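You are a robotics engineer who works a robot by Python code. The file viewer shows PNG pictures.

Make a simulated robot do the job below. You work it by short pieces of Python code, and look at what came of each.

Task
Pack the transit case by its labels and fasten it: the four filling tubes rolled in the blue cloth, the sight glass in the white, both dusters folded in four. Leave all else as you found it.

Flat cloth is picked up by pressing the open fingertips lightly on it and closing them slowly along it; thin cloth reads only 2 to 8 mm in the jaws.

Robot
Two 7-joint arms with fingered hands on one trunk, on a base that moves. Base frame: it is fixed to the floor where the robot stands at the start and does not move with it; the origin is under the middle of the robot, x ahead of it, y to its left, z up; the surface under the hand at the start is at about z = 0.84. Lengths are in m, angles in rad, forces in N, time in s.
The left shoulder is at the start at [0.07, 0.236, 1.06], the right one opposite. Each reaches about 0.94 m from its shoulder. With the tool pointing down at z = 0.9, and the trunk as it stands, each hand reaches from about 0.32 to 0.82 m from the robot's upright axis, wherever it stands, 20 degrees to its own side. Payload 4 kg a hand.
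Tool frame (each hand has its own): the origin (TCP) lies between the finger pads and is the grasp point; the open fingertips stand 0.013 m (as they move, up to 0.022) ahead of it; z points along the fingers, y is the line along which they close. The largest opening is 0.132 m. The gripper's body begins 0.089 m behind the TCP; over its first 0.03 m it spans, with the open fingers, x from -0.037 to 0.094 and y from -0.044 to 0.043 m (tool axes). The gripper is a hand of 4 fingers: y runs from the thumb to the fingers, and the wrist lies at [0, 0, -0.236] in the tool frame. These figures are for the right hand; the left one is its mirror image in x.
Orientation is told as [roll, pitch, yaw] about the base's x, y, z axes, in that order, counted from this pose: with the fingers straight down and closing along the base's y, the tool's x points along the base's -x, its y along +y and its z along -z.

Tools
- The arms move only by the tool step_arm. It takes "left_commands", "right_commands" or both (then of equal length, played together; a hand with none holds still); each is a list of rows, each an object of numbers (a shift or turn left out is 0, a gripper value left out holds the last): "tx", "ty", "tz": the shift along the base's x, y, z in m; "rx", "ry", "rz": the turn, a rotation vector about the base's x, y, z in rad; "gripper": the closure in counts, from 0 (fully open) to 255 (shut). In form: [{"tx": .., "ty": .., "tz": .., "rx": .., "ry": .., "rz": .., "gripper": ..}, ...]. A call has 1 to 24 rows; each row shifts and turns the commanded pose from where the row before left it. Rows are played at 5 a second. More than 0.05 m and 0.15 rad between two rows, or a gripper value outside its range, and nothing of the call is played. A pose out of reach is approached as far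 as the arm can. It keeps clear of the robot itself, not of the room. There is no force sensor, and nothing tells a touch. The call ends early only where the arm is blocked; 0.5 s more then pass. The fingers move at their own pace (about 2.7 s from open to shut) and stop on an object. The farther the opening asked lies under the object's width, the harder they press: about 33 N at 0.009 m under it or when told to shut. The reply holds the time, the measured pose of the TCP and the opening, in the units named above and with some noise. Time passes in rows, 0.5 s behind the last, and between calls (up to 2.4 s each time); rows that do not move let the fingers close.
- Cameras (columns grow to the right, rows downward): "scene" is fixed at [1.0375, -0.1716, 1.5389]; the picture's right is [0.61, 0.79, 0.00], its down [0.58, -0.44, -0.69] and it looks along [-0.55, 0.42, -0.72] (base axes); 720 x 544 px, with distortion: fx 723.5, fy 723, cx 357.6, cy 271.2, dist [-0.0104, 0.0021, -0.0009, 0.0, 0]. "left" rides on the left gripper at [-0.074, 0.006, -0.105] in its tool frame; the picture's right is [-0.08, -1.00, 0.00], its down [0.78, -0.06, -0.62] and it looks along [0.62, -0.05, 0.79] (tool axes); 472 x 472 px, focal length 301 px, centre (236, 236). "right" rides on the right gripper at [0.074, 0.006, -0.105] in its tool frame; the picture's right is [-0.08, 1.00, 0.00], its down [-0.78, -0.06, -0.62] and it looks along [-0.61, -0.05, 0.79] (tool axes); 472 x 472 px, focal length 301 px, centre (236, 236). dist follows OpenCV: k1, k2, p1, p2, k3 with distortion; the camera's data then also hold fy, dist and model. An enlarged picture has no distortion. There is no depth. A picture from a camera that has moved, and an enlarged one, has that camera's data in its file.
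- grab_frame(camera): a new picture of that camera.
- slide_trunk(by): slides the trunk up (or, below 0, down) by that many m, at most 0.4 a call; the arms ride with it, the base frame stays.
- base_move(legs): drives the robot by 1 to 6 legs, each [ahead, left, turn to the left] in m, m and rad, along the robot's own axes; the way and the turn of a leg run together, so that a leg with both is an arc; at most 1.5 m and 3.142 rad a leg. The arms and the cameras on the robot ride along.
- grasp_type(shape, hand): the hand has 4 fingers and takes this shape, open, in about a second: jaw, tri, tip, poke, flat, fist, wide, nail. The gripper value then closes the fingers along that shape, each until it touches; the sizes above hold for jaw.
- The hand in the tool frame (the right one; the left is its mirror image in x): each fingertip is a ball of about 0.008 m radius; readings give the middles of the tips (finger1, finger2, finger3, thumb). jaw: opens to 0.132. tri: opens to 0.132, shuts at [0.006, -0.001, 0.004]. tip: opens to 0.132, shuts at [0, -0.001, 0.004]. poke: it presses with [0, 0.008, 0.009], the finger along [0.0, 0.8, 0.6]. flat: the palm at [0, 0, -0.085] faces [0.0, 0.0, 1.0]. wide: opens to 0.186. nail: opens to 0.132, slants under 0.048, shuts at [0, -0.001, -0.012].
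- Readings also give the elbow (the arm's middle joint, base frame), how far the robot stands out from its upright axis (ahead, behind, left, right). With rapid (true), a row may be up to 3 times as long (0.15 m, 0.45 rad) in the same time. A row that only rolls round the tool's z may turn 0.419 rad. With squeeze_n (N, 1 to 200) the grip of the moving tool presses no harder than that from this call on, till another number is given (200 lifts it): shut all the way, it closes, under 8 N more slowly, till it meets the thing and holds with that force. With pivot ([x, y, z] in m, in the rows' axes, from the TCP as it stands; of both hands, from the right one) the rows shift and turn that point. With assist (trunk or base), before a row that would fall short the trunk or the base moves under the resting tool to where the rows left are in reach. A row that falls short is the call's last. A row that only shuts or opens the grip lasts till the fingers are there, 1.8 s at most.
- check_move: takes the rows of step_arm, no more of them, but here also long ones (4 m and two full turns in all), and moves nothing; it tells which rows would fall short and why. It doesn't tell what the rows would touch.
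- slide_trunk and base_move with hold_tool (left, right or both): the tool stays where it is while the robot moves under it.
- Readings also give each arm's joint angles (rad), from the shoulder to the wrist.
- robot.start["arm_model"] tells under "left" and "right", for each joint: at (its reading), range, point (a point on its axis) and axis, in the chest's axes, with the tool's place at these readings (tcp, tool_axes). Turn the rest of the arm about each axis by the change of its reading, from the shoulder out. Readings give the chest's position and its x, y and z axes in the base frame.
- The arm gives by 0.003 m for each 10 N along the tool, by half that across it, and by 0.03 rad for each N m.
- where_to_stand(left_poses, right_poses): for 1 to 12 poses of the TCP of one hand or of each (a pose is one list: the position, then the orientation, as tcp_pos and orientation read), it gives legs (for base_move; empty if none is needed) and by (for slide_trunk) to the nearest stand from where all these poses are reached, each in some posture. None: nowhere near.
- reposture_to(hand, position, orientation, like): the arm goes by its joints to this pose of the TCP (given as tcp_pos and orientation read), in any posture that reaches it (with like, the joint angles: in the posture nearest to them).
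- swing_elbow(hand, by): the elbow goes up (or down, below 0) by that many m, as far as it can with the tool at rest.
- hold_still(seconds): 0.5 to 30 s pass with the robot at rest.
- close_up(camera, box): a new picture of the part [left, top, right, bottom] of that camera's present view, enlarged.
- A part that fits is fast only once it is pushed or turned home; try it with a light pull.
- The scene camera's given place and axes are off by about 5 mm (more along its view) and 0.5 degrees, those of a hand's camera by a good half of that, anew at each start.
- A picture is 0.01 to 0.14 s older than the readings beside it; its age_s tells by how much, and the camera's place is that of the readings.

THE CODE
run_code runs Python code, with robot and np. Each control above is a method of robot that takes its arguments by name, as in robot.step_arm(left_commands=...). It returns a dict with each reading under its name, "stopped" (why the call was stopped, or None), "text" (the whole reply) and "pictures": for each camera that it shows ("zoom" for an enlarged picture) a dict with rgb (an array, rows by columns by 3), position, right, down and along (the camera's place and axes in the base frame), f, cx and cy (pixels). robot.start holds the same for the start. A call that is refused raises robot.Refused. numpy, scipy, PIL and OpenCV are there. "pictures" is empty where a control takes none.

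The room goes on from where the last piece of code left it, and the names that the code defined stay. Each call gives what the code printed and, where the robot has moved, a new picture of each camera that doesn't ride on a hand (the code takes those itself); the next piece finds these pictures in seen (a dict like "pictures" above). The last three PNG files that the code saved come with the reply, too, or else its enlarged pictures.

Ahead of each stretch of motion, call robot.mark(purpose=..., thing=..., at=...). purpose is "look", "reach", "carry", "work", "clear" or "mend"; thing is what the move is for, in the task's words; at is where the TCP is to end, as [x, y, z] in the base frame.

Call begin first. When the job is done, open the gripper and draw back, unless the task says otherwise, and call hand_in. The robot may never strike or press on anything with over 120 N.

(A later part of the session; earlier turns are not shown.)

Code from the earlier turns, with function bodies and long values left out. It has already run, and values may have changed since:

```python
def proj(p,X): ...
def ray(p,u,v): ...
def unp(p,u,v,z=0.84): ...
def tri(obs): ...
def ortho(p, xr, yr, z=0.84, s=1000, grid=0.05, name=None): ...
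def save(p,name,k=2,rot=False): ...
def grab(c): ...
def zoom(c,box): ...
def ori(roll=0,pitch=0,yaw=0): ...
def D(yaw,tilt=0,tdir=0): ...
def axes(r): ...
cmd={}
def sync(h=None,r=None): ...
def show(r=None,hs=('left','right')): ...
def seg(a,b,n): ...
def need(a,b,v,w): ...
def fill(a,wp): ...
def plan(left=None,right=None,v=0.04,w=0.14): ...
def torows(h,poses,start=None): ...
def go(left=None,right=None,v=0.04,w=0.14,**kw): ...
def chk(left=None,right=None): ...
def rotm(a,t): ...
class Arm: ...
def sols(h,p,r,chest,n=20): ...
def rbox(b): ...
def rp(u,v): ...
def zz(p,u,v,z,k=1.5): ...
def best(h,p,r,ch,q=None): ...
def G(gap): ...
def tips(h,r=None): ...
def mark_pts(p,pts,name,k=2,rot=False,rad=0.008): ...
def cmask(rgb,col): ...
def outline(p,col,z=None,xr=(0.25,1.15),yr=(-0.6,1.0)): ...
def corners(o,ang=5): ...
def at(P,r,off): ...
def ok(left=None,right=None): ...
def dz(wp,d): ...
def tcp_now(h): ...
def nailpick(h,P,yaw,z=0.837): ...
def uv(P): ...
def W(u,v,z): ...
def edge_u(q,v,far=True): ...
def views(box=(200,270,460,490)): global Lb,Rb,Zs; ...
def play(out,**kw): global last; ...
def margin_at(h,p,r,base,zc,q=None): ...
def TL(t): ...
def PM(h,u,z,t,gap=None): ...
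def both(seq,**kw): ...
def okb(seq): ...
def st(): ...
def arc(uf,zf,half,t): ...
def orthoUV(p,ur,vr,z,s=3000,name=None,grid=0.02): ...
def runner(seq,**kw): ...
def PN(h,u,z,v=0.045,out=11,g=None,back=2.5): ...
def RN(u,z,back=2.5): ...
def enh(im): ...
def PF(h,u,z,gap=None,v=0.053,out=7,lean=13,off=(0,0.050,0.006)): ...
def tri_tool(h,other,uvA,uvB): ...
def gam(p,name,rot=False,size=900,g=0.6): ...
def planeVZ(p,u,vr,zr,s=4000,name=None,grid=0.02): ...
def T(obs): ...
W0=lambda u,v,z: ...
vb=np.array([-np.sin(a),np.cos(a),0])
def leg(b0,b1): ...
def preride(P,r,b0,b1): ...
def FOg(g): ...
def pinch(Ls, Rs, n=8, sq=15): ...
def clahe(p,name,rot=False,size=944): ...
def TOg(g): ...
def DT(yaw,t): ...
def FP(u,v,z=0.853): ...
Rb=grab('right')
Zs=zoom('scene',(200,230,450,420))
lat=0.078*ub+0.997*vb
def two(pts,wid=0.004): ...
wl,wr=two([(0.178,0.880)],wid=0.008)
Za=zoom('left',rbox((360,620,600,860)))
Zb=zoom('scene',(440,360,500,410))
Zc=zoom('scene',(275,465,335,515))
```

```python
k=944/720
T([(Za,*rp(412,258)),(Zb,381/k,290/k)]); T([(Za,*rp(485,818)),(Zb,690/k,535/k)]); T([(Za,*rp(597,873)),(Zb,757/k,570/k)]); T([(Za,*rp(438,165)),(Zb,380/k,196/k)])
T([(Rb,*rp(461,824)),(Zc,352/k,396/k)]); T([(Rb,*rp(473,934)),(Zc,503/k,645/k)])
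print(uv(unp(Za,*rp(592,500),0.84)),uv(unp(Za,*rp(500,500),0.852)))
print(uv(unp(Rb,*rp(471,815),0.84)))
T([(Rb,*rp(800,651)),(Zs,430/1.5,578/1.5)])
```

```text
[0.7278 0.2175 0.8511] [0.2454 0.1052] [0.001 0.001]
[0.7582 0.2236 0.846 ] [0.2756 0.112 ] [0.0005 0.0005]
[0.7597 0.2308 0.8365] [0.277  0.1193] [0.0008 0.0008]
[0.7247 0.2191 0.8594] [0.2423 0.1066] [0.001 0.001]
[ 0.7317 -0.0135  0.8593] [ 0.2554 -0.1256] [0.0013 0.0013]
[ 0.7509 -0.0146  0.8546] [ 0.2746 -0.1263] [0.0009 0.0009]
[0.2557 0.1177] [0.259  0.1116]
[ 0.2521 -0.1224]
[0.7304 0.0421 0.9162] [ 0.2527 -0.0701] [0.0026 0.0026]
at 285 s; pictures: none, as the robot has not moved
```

```python
rl=DT(-3,8); rr=DT(177,8)
l0=at(W(0.2555,0.076,0.8505),rl,TOg(0.031)); r0=at(W(0.2595,-0.092,0.8515),rr,TOg(0.028))
print(l0,r0,ok([(l0+[0,0,0.02],rl,None),(l0,rl,None)],[(r0+[0,0,0.02],rr,None),(r0,rr,None)]))
robot.mark(purpose='reach',thing='blue cloth',at=list(l0))
go(left=[(l0+[0,0,0.03],rl,G(0.031)),(l0,rl,None)],right=[(r0+[0,0,0.03],rr,G(0.028)),(r0,rr,None)],v=[0.02,0.008],squeeze_n=15)
show(); print(uv(tips('left')),tips('left')[:,2]); print(uv(tips('right')),tips('right')[:,2])
gam(zoom('left',rbox((280,380,700,720))),'a.png',True,size=944,g=0.6)
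gam(zoom('right',rbox((260,380,700,740))),'b.png',True,size=944,g=0.6)
```

```text
[0.7384 0.2128 0.858 ] [ 0.7355 -0.0031  0.8588] True
t 287.4 stopped None
  left [0.7411 0.2102 0.8582] [ 7.9 -0.1 -3. ] gap 0.0312 err [ 0.0027 -0.0026  0.0002] q [1.463, 0.124, -2.171, 1.051, -1.087, 0.108, -2.194]
  right [ 0.7383 -0.0029  0.8582] [  8.1   0.1 177. ] gap 0.0278 err [ 0.0028  0.0002 -0.0006] q [1.456, -0.033, -2.225, 0.939, -1.087, 0.201, -2.019]
[[0.2856 0.1972]
 [0.2596 0.1214]
 [0.2383 0.1977]
 [0.2583 0.0743]] [0.8845 0.856  0.8839 0.8524]
[[ 0.2845 -0.1387]
 [ 0.2616 -0.1373]
 [ 0.2387 -0.1353]
 [ 0.2621 -0.093 ]] [0.8565 0.8563 0.856  0.8524]
at 287 s; pictures: scene, a.png, b.png
```

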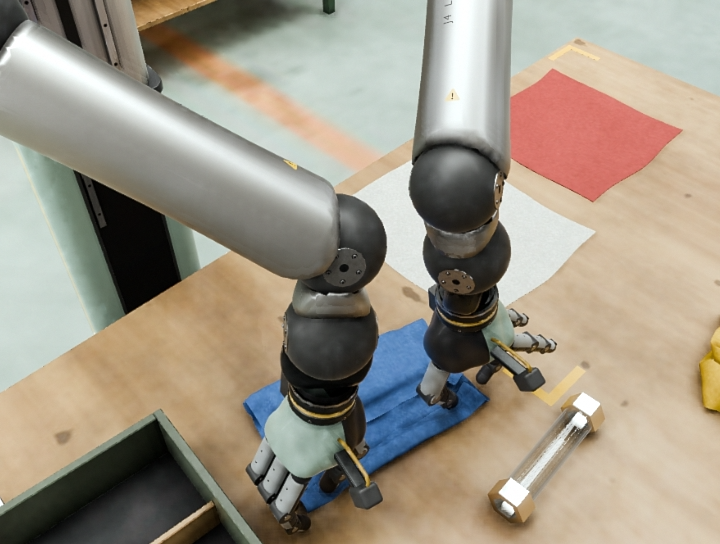

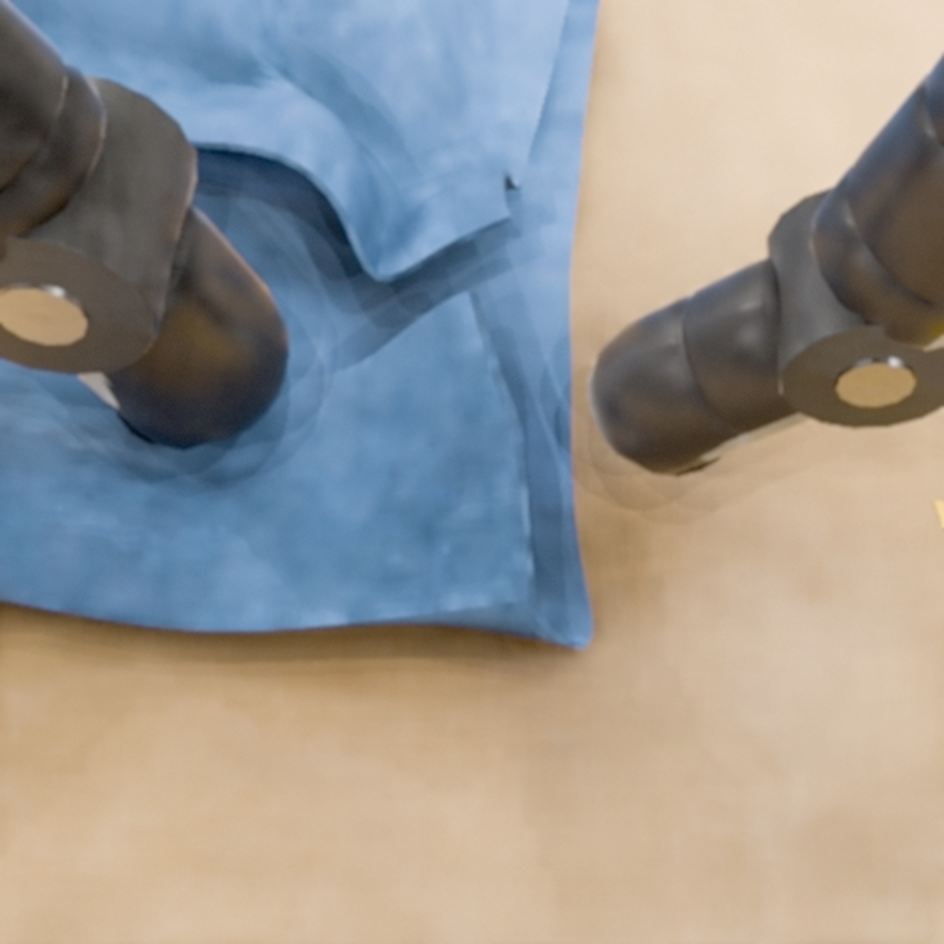

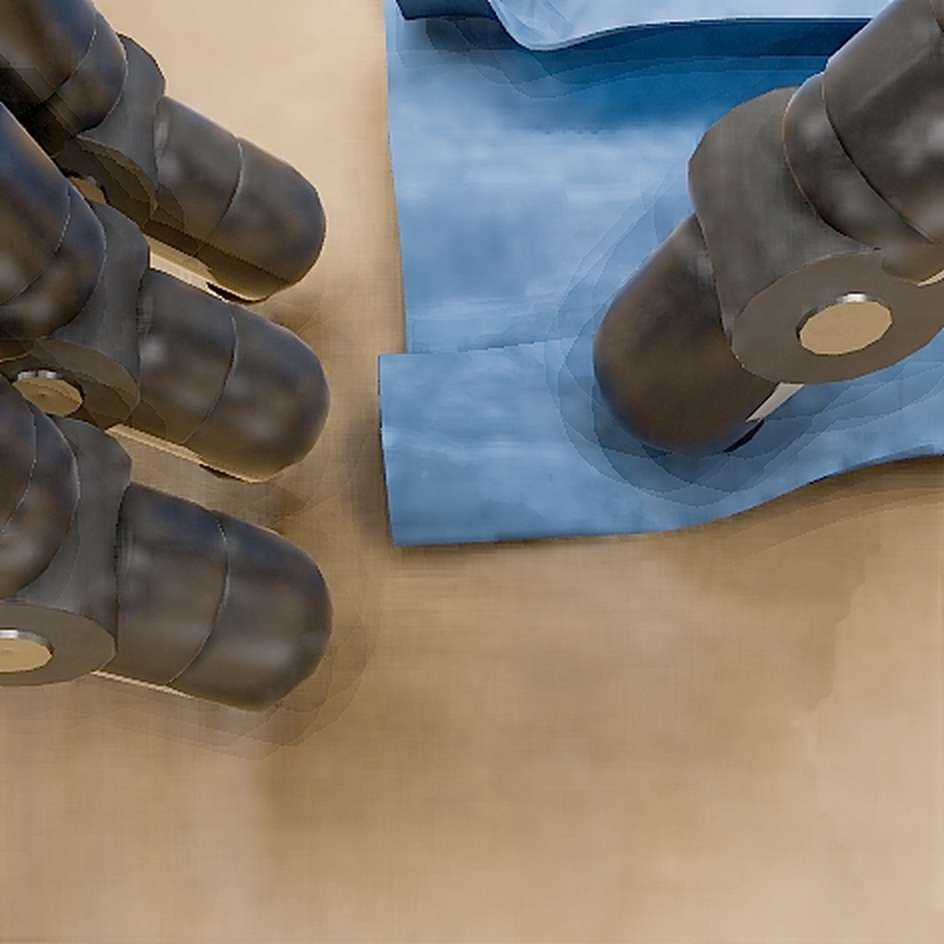

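```python
rl2=DT(-3,7); rr2=DT(177,6)
lm=at(W(0.257,0.077,0.8505),rl2,TOg(0.012)); rm=at(W(0.2595,-0.092,0.8515),rr2,TOg(0.011))
play({'left':seg(cmd['left'],[lm,rl2,G(0.012)],5),'right':seg(cmd['right'],[rm,rr2,G(0.011)],5)},squeeze_n=15)
show(); print(uv(tips('left')),tips('left')[:,2]); print(uv(tips('right')),tips('right')[:,2])
gam(zoom('left',rbox((280,380,700,720))),'a.png',True,size=944,g=0.6)
gam(zoom('right',rbox((260,380,700,740))),'b.png',True,size=944,g=0.6)
```

```text
t 289.1 stopped None
  left [0.7432 0.2042 0.8554] [ 7.4  0.1 -3.1] gap 0.0123 err [ 0.0038 -0.0002 -0.001 ] q [1.456, 0.112, -2.169, 1.035, -1.082, 0.115, -2.197]
  right [0.7397 0.0054 0.855 ] [  6.3   0.1 177.3] gap 0.0096 err [ 0.0038  0.0003 -0.0021] q [1.452, -0.024, -2.211, 0.948, -1.066, 0.199, -2.021]
[[0.2858 0.1813]
 [0.2611 0.0975]
 [0.2409 0.1832]
 [0.2611 0.0806]] [0.8688 0.8553 0.8687 0.8529]
[[ 0.2859 -0.117 ]
 [ 0.2627 -0.1196]
 [ 0.2401 -0.1171]
 [ 0.2637 -0.099 ]] [0.8523 0.8529 0.8526 0.8533]
at 290 s; pictures: scene, a.png, b.png
```

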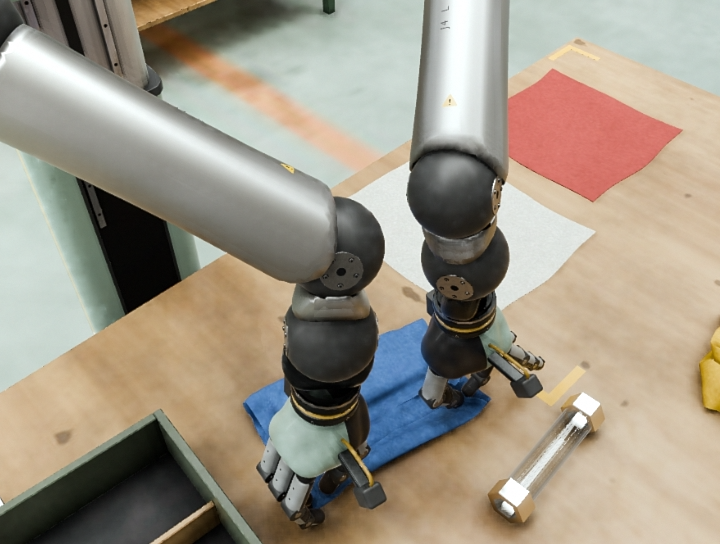

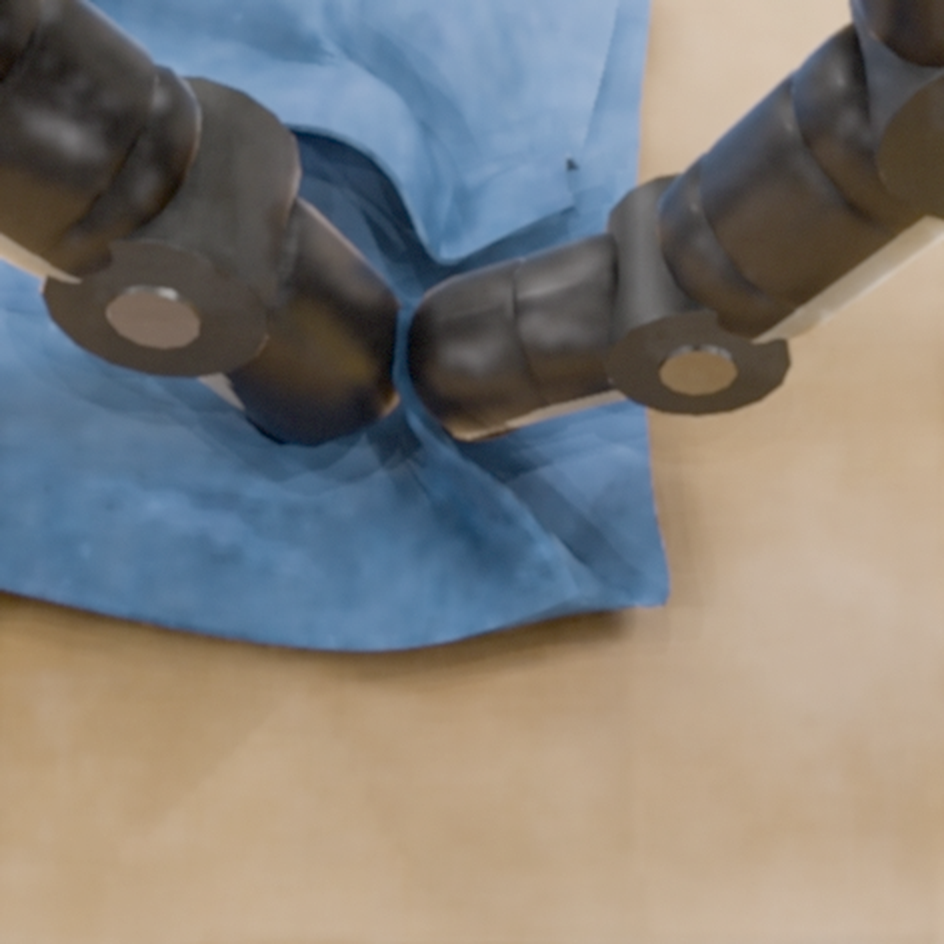

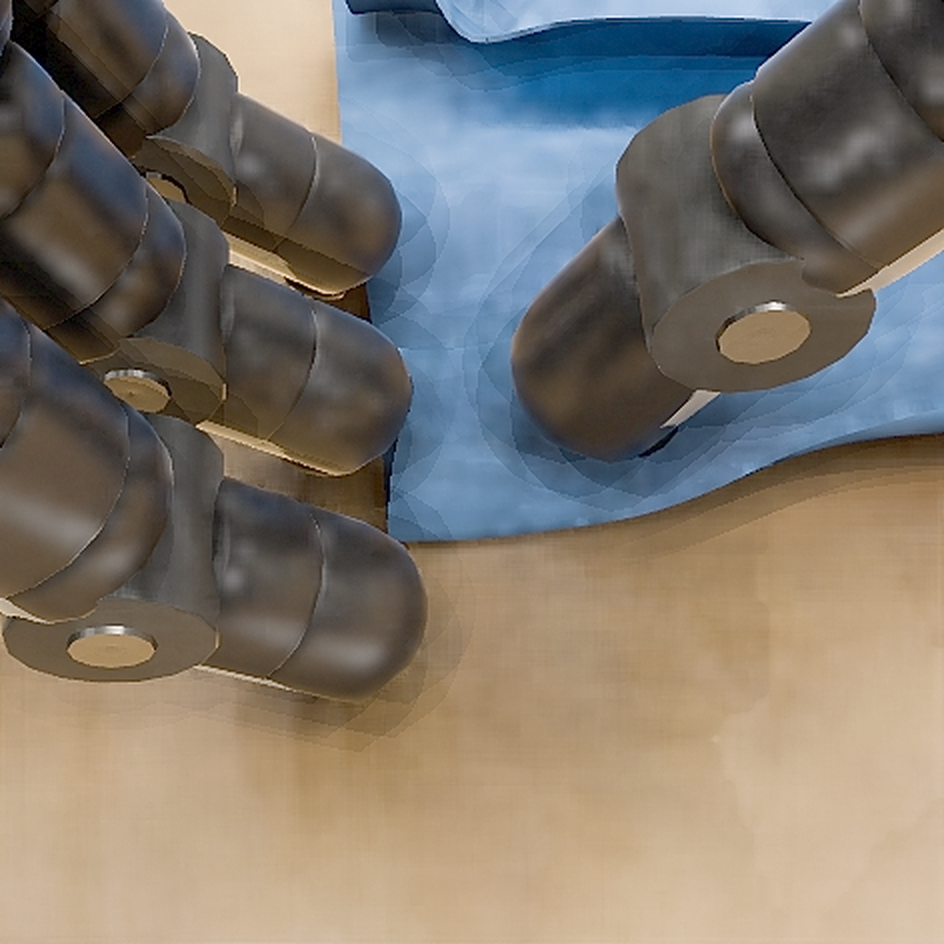

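```python
rA_=DT(177,-4); rB_=DT(177,5)
Fp=W(0.259,-0.122,0.854)
ra=at(Fp,rA_,FOg(0.012)); rb=at(Fp,rA_,FOg(0.03)); rc=at(Fp+[0,0,0.0005],rB_,FOg(0.03))
out={'right':seg(cmd['right'],[ra,rA_,G(0.012)],2)}; out['right']+=seg(out['right'][-1],[rb,rA_,G(0.03)],4); out['right']+=[out['right'][-1]]; out['right']+=seg(out['right'][-1],[rc,rB_,G(0.03)],2)
out['left']=[[cmd['left'][0],cmd['left'][1],255.]]*len(out['right'])
play(out,squeeze_n=15)
show(); print(uv(tips('left')),tips('left')[:,2]); print(uv(tips('right')),tips('right')[:,2])
gam(zoom('left',rbox((280,380,700,720))),'a.png',True,size=944,g=0.6)
gam(zoom('right',rbox((260,380,700,740))),'b.png',True,size=944,g=0.6)
```

```text
t 292.2 stopped None
  left [0.7441 0.2032 0.8564] [ 7.4  0.1 -3.1] gap 0.0043 err [ 0.0047 -0.0012 -0.    ] q [1.456, 0.112, -2.169, 1.031, -1.082, 0.117, -2.199]
  right [0.7397 0.0133 0.8574] [  4.9   0.1 177.3] gap 0.0304 err [ 0.0031 -0.0001 -0.0001] q [1.452, -0.021, -2.197, 0.953, -1.052, 0.202, -2.021]
[[0.2875 0.1706]
 [0.2619 0.099 ]
 [0.2403 0.1697]
 [0.2615 0.0819]] [0.8632 0.8535 0.8638 0.8527]
[[ 0.285  -0.1227]
 [ 0.2627 -0.1218]
 [ 0.2393 -0.1213]
 [ 0.2628 -0.0744]] [0.8544 0.8534 0.8544 0.8519]
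at 292 s; pictures: scene, a.png, b.png
```

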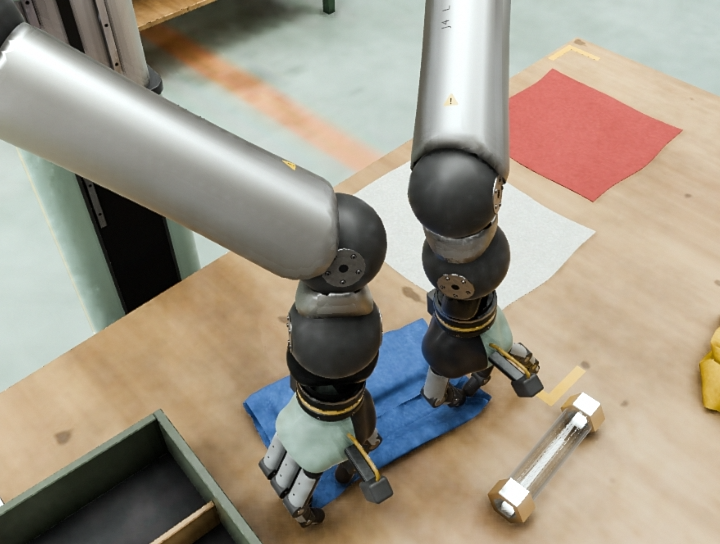

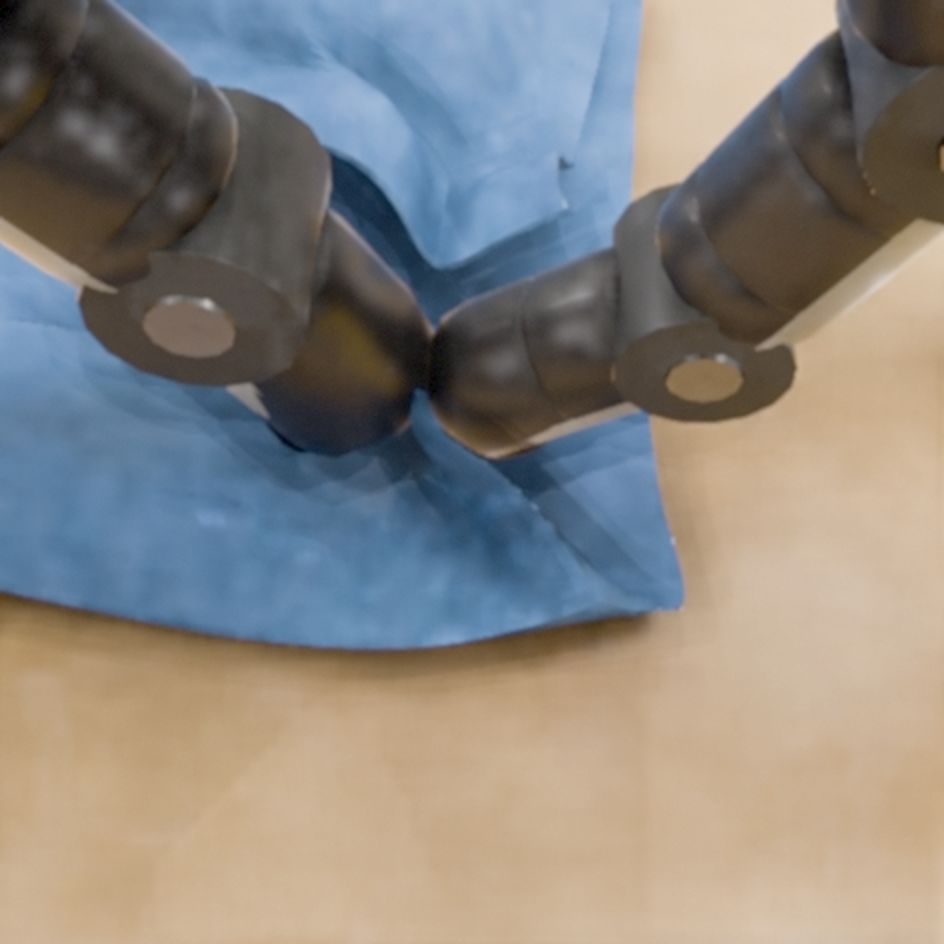

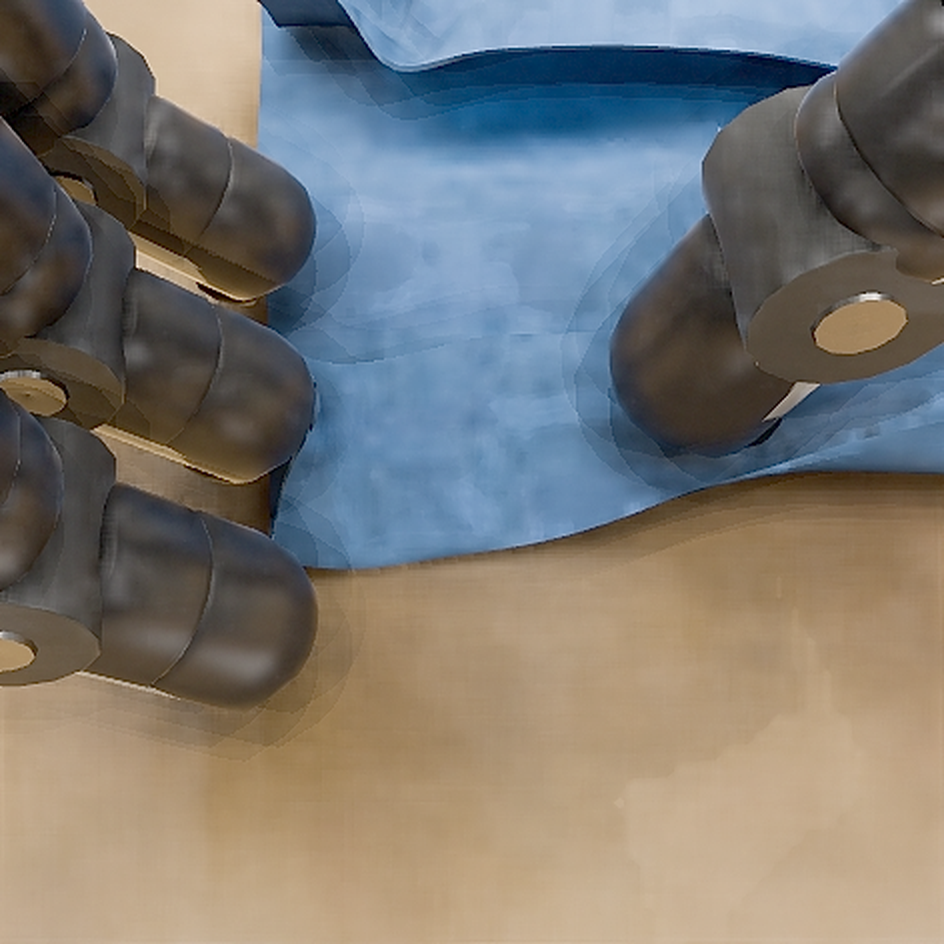

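```python
r1=at(W(0.2595,-0.074,0.8515),rB_,[0,-0.007,0.004])
pinch(None,(r1,rB_),n=7)
show(); print(uv(tips('right')),tips('right')[:,2])
go(left=[(cmd['left'][0]+[0,0,0.011],None,None)],right=[(cmd['right'][0]+[0,-0.004,0.011],None,None)],v=0.006)
show()
gam(zoom('left',rbox((280,380,700,720))),'a.png',True,size=944,g=0.6)
gam(zoom('right',rbox((260,380,700,740))),'b.png',True,size=944,g=0.6)
gam(zoom('scene',(270,350,510,530)),'c.png',size=1080,g=0.7)
```

```text
t 296.1 stopped None
  left [0.7441 0.2029 0.8563] [ 7.4  0.1 -3.1] gap 0.0039 err [ 0.0047 -0.0015 -0.0001] q [1.454, 0.11, -2.171, 1.03, -1.08, 0.119, -2.201]
  right [0.7392 0.0315 0.8545] [  5.1   0.  177.3] gap 0.0 err [ 0.0024  0.0001 -0.0016] q [1.559, -0.164, -2.538, 0.998, -0.78, 0.433, -1.745]
[[ 0.2851 -0.0819]
 [ 0.2614 -0.0923]
 [ 0.2394 -0.0801]
 [ 0.2617 -0.0809]] [0.8521 0.8496 0.852  0.8555]
t 297.0 stopped None
  left [0.7429 0.2053 0.8657] [ 7.6 -0.1 -2.9] gap 0.0038 err [ 0.0035  0.0009 -0.0017] q [1.475, 0.126, -2.161, 1.066, -1.094, 0.112, -2.189]
  right [0.7392 0.0272 0.8659] [  5.   -0.1 177.3] gap 0.0 err [ 0.0024 -0.0002 -0.0012] q [1.571, -0.129, -2.48, 1.026, -0.831, 0.403, -1.78]
at 297 s; pictures: scene, a.png, b.png, c.png
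```

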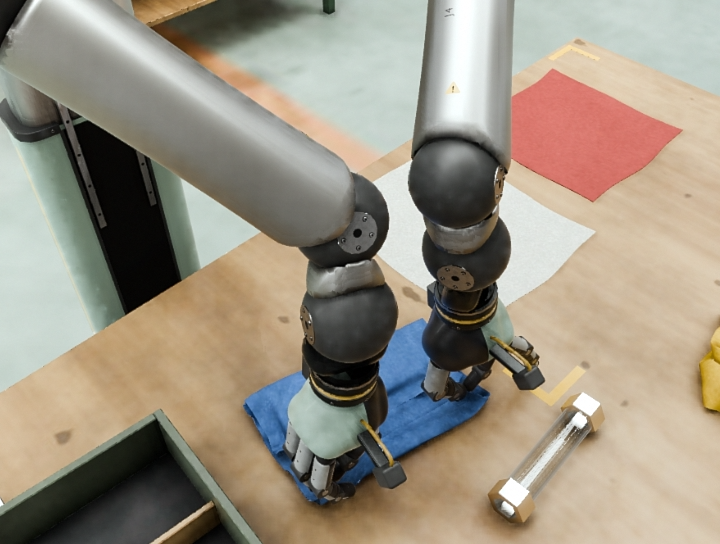

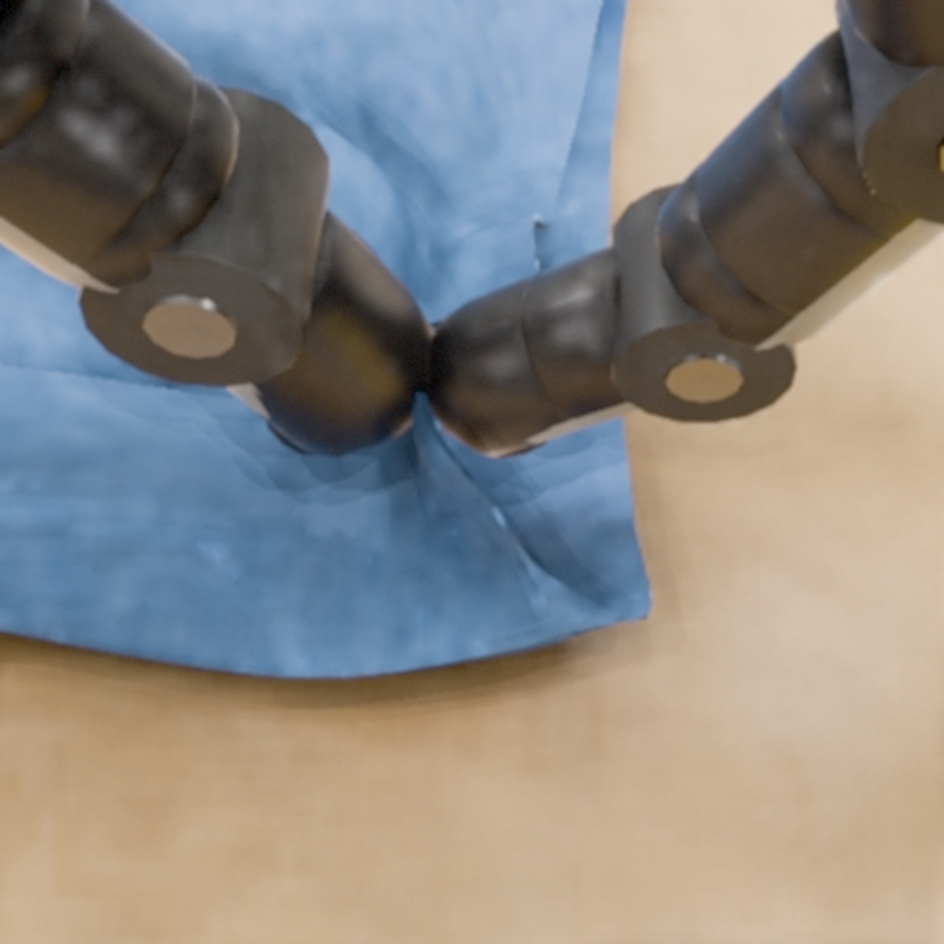

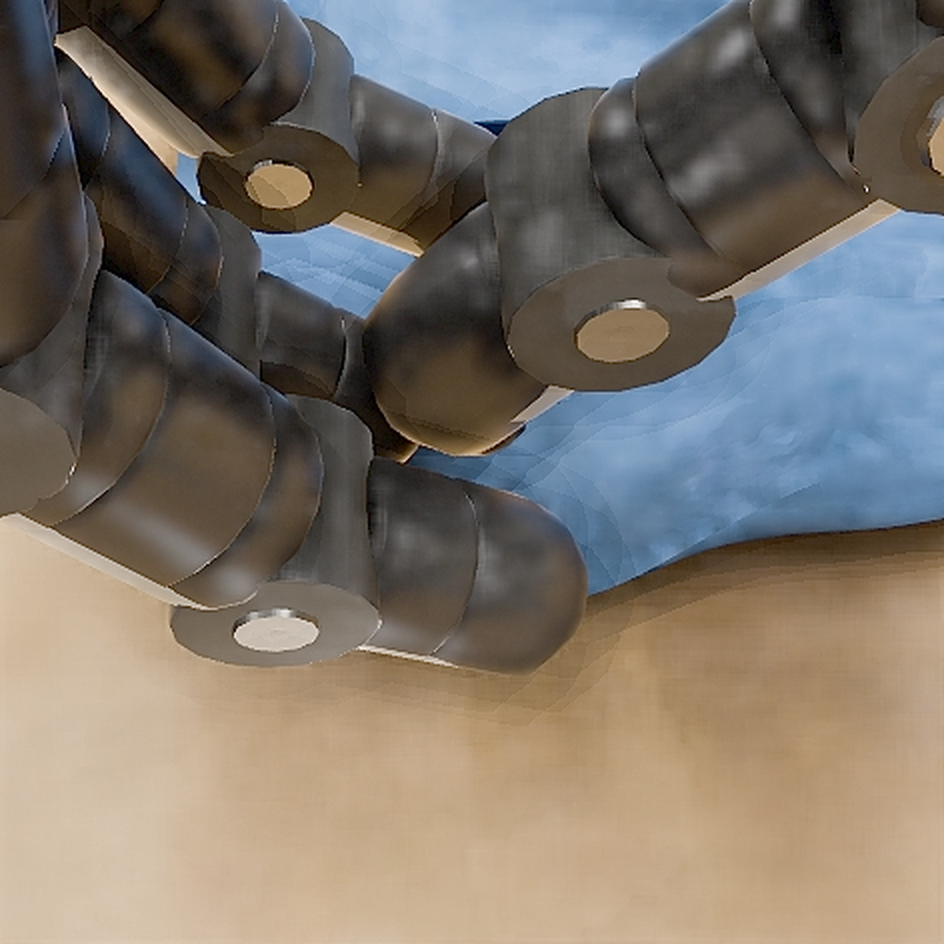

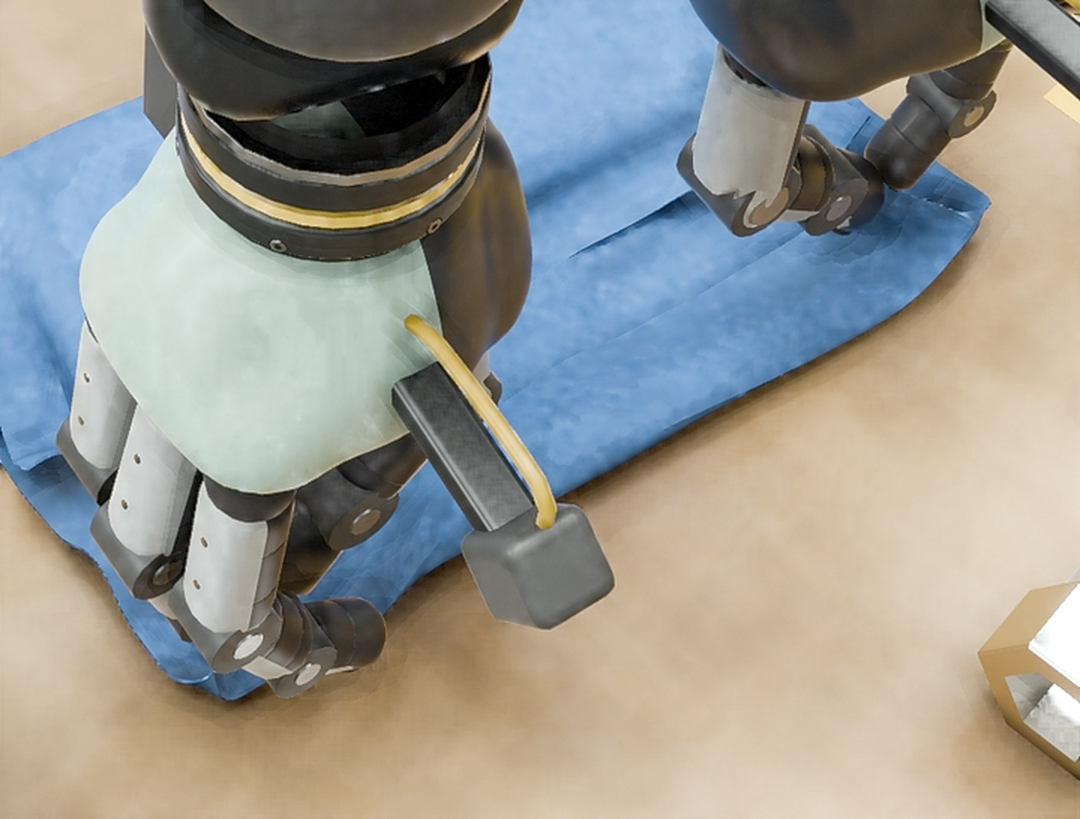

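```python
robot.mark(purpose='work',thing='blue cloth',at=list(W(0.145,0.1,0.885)))
go(left=[(cmd['left'][0]+[-0.003,0.006,0.018],None,None)],right=[(cmd['right'][0]+[-0.003,-0.012,0.018],None,None)],v=0.007)
show(); views((240,330,520,540))
```

```text
t 298.8 stopped None
  left [0.7397 0.2109 0.8845] [ 7.3 -0.1 -3.1] gap 0.0038 err [ 0.0033  0.0005 -0.0009] q [1.518, 0.168, -2.143, 1.145, -1.121, 0.105, -2.169]
  right [0.7352 0.0148 0.8816] [  5.   -0.1 177.3] gap 0.0 err [ 0.0014 -0.0006 -0.0035] q [1.585, -0.044, -2.354, 1.093, -0.939, 0.318, -1.857]
at 299 s; pictures: scene, r.png, l.png, z.png
```

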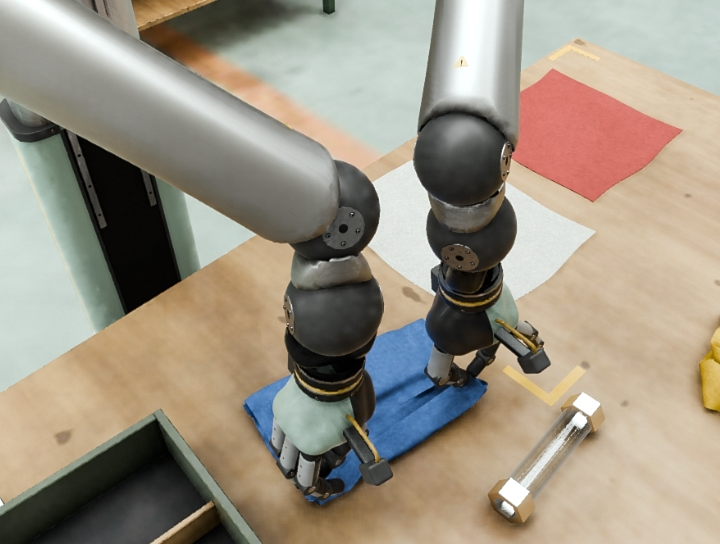

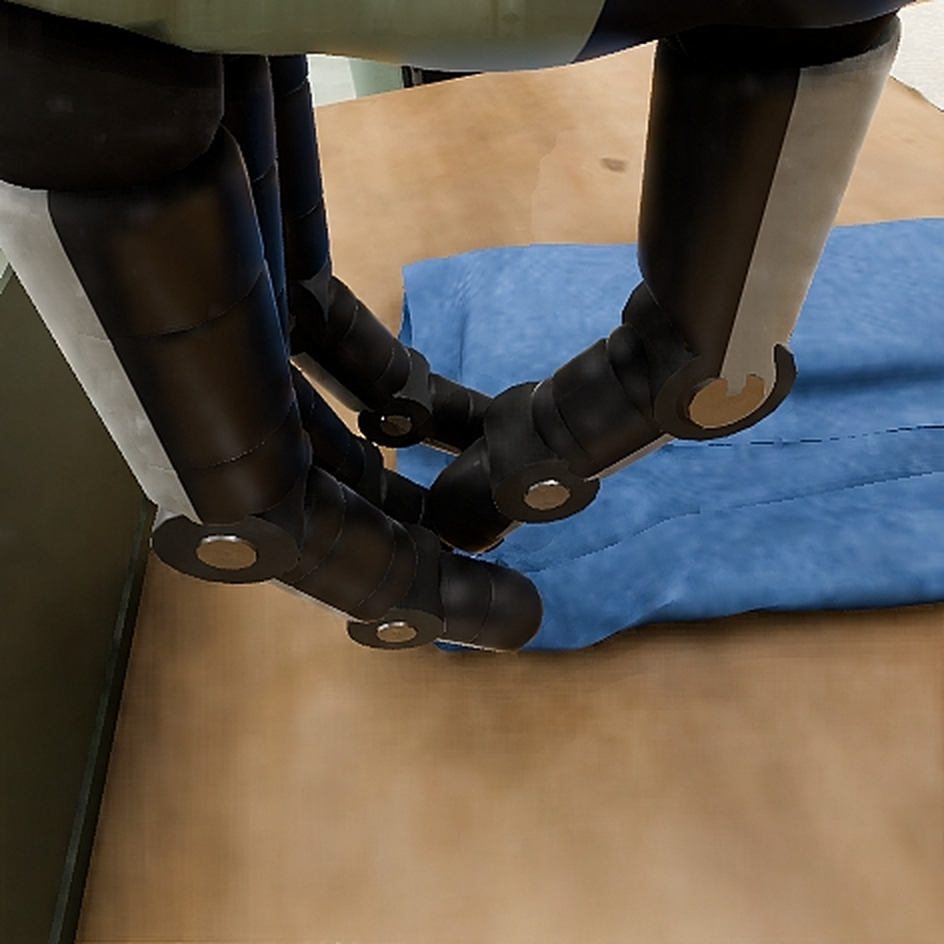

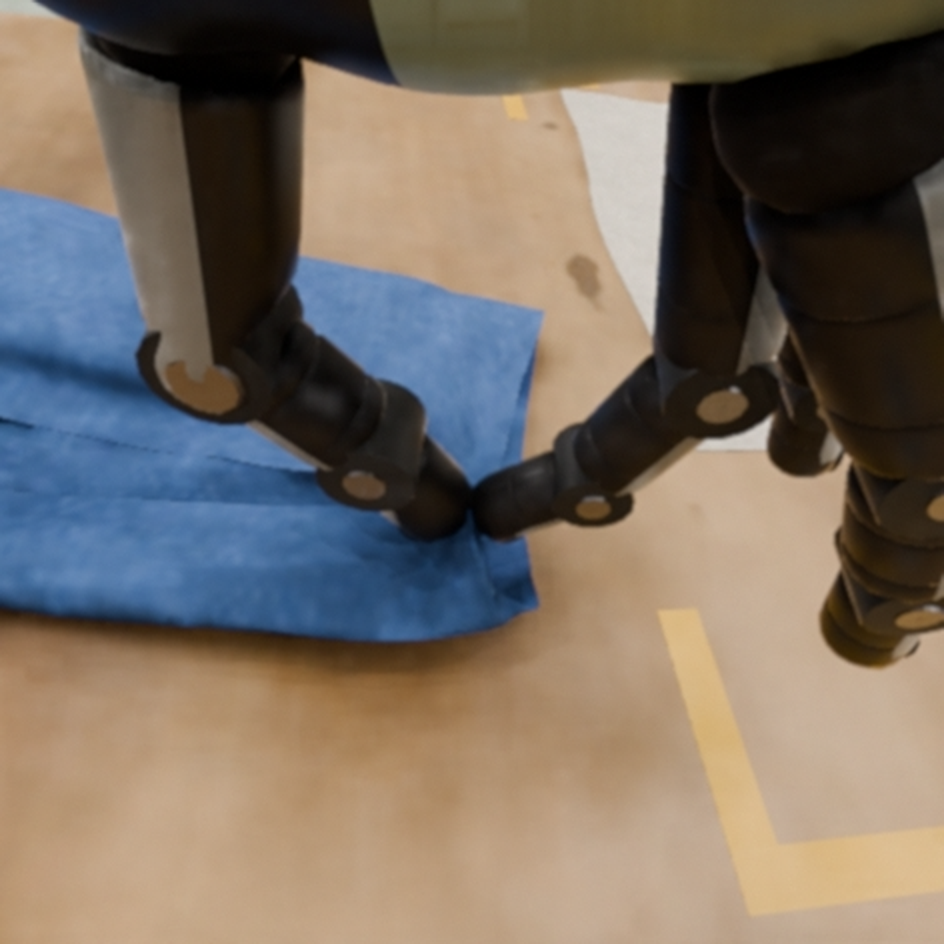

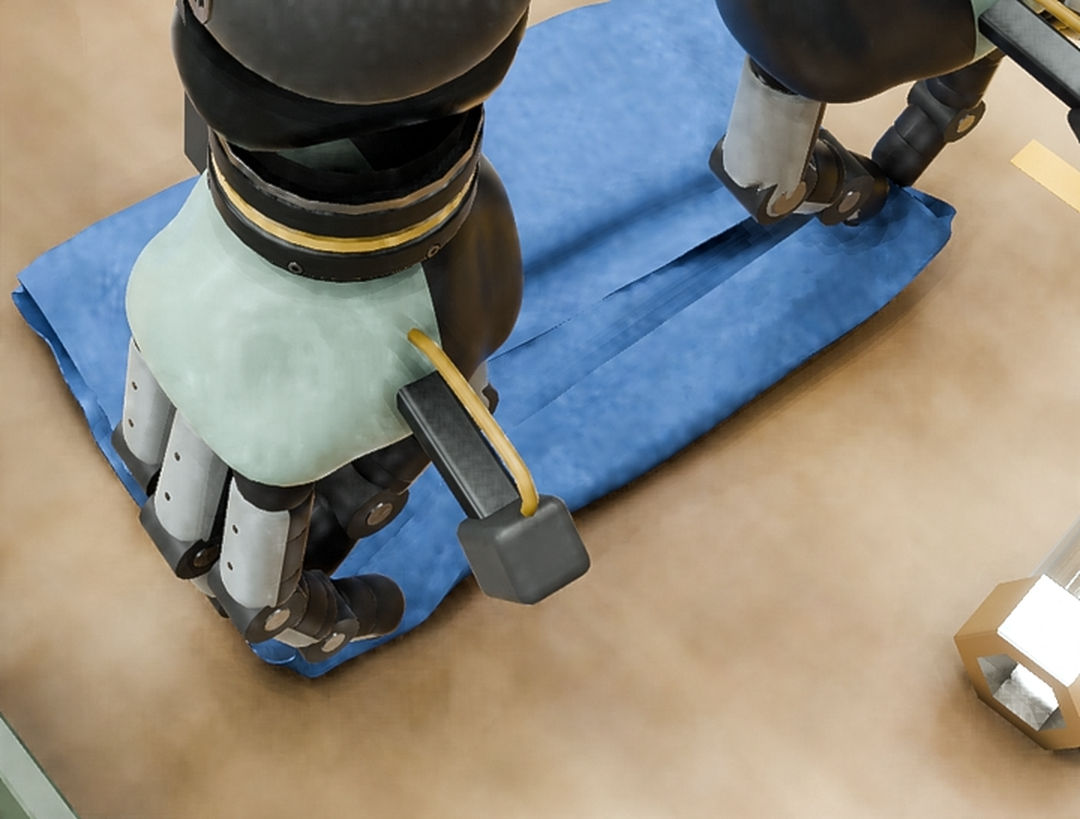

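```python
robot.mark(purpose='mend',thing='blue cloth',at=list(W(0.26,-0.105,0.855)))
go(right=[(cmd['right'][0]+[0.004,-0.008,0.0],None,G(0.04))],v=0.002,squeeze_n=15)
show(hs=['right'])
Zd=zoom('right',rbox((300,480,660,840))); gam(Zd,'a.png',True,size=944,g=0.7)
Zc=zoom('scene',(280,455,370,525)); gam(Zc,'b.png',size=944,g=0.7)
```

```text
t 300.5 stopped None
  right [0.7402 0.0073 0.8805] [  5.   -0.1 177.3] gap 0.0351 err [ 0.0024 -0.0001 -0.0046] q [1.518, 0.009, -2.208, 1.035, -1.061, 0.225, -1.986]
at 301 s; pictures: scene, a.png, b.png
```

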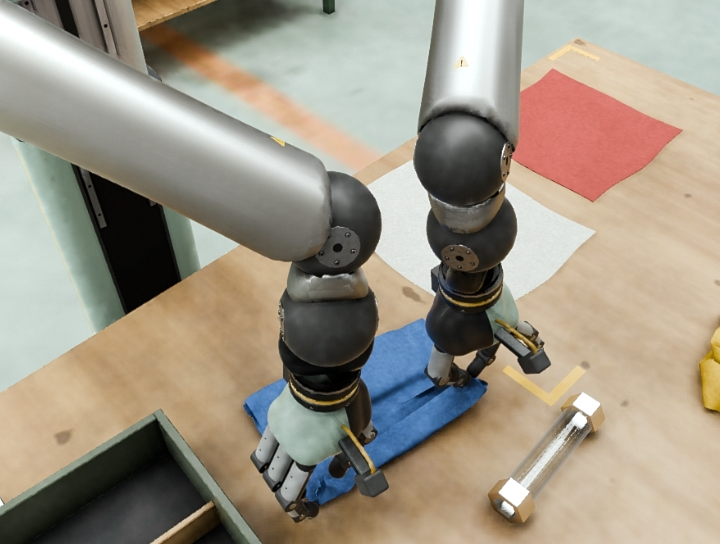

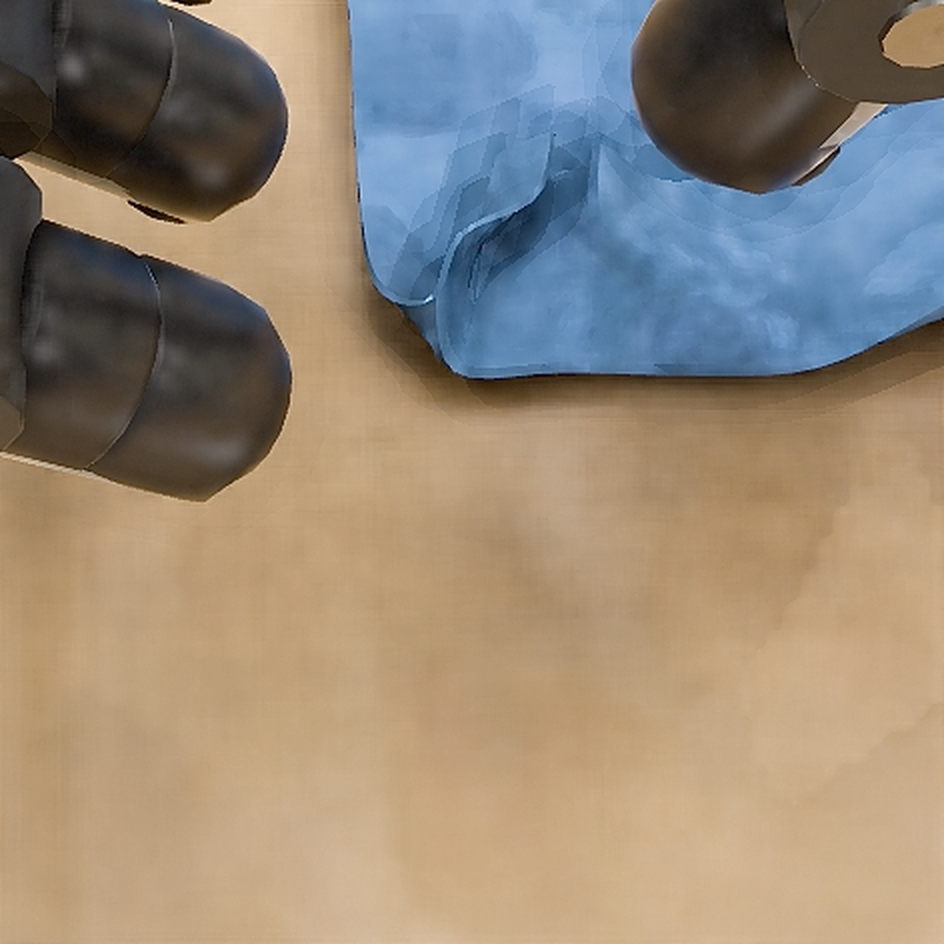

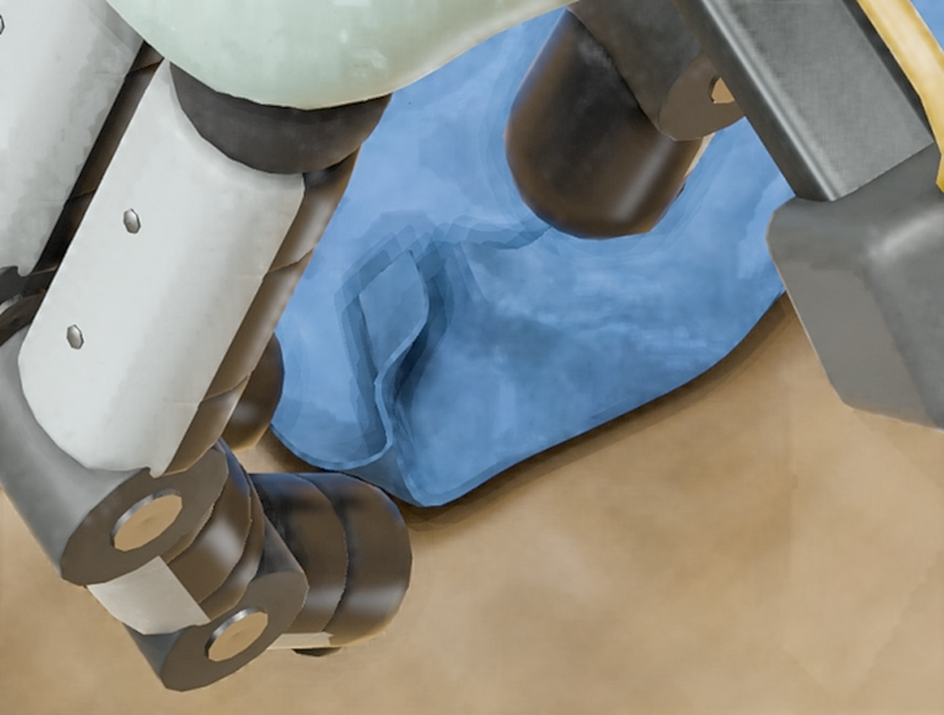

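```python
k=944/720
T([(Zd,*rp(551,135)),(Zc,412/k,250/k)]); T([(Zd,*rp(600,145)),(Zc,450/k,248/k)]); T([(Zd,*rp(455,240)),(Zc,378/k,378/k)]); T([(Zd,*rp(462,377)),(Zc,425/k,505/k)]); T([(Zd,*rp(545,185)),(Zc,425/k,312/k)]);
print(uv(unp(Zd,*rp(360,200),0.841)), uv(unp(Zd,*rp(780,375),0.845)), uv(unp(Zd,*rp(800,200),0.845)))
```

```text
[0.7272 0.0151 0.8452] [ 0.2501 -0.0972] [0.0009 0.0009]
[0.7264 0.0201 0.8397] [ 0.2493 -0.0922] [0.0004 0.0004]
[0.7384 0.0035 0.8477] [ 0.2616 -0.1085] [0.0015 0.0015]
[0.7491 0.0018 0.8399] [ 0.2724 -0.1099] [0.0016 0.0016]
[0.7319 0.0133 0.8425] [ 0.2549 -0.0989] [0.0004 0.0004]
[ 0.2533 -0.1187] [ 0.2802 -0.0802] [ 0.2623 -0.0741]
at 301 s; pictures: none, as the robot has not moved
```

```python
rr=DT(177,1)
r0=W(0.2605,-0.103,0.8515)
robot.mark(purpose='mend',thing='blue cloth',at=list(r0))
go(right=[(r0+[0,0,0.014],rr,G(0.031)),(r0,rr,None)],v=[0.008,0.006],squeeze_n=15)
show(hs=['right']); print(uv(tips('right')),tips('right')[:,2])
gam(zoom('right',rbox((260,380,700,740))),'a.png',True,size=944,g=0.6)
pinch(None,(r0+0.003*vb,rr),n=7)
show(hs=['right']); print(uv(tips('right')),tips('right')[:,2])
gam(zoom('right',rbox((260,380,700,740))),'b.png',True,size=944,g=0.6)
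```

```text
t 302.2 stopped None
  right [0.7384 0.0064 0.8537] [  1.    0.1 177.3] gap 0.0313 err [ 0.001  -0.0026  0.0022] q [1.464, 0.047, -2.204, 1.023, -0.97, 0.208, -2.012]
[[ 0.2836 -0.1286]
 [ 0.2611 -0.1291]
 [ 0.2379 -0.1277]
 [ 0.2627 -0.0826]] [0.8491 0.8496 0.8488 0.851 ]
t 304.9 stopped None
  right [0.7397 0.0108 0.8525] [  1.2   0.1 177.2] gap 0.0068 err [ 0.0022 -0.0012  0.001 ] q [1.461, 0.03, -2.206, 1.004, -0.976, 0.213, -2.011]
[[ 0.2864 -0.1055]
 [ 0.2629 -0.1127]
 [ 0.2397 -0.1056]
 [ 0.2629 -0.095 ]] [0.8501 0.8486 0.8496 0.8516]
at 305 s; pictures: scene, a.png, b.png
```

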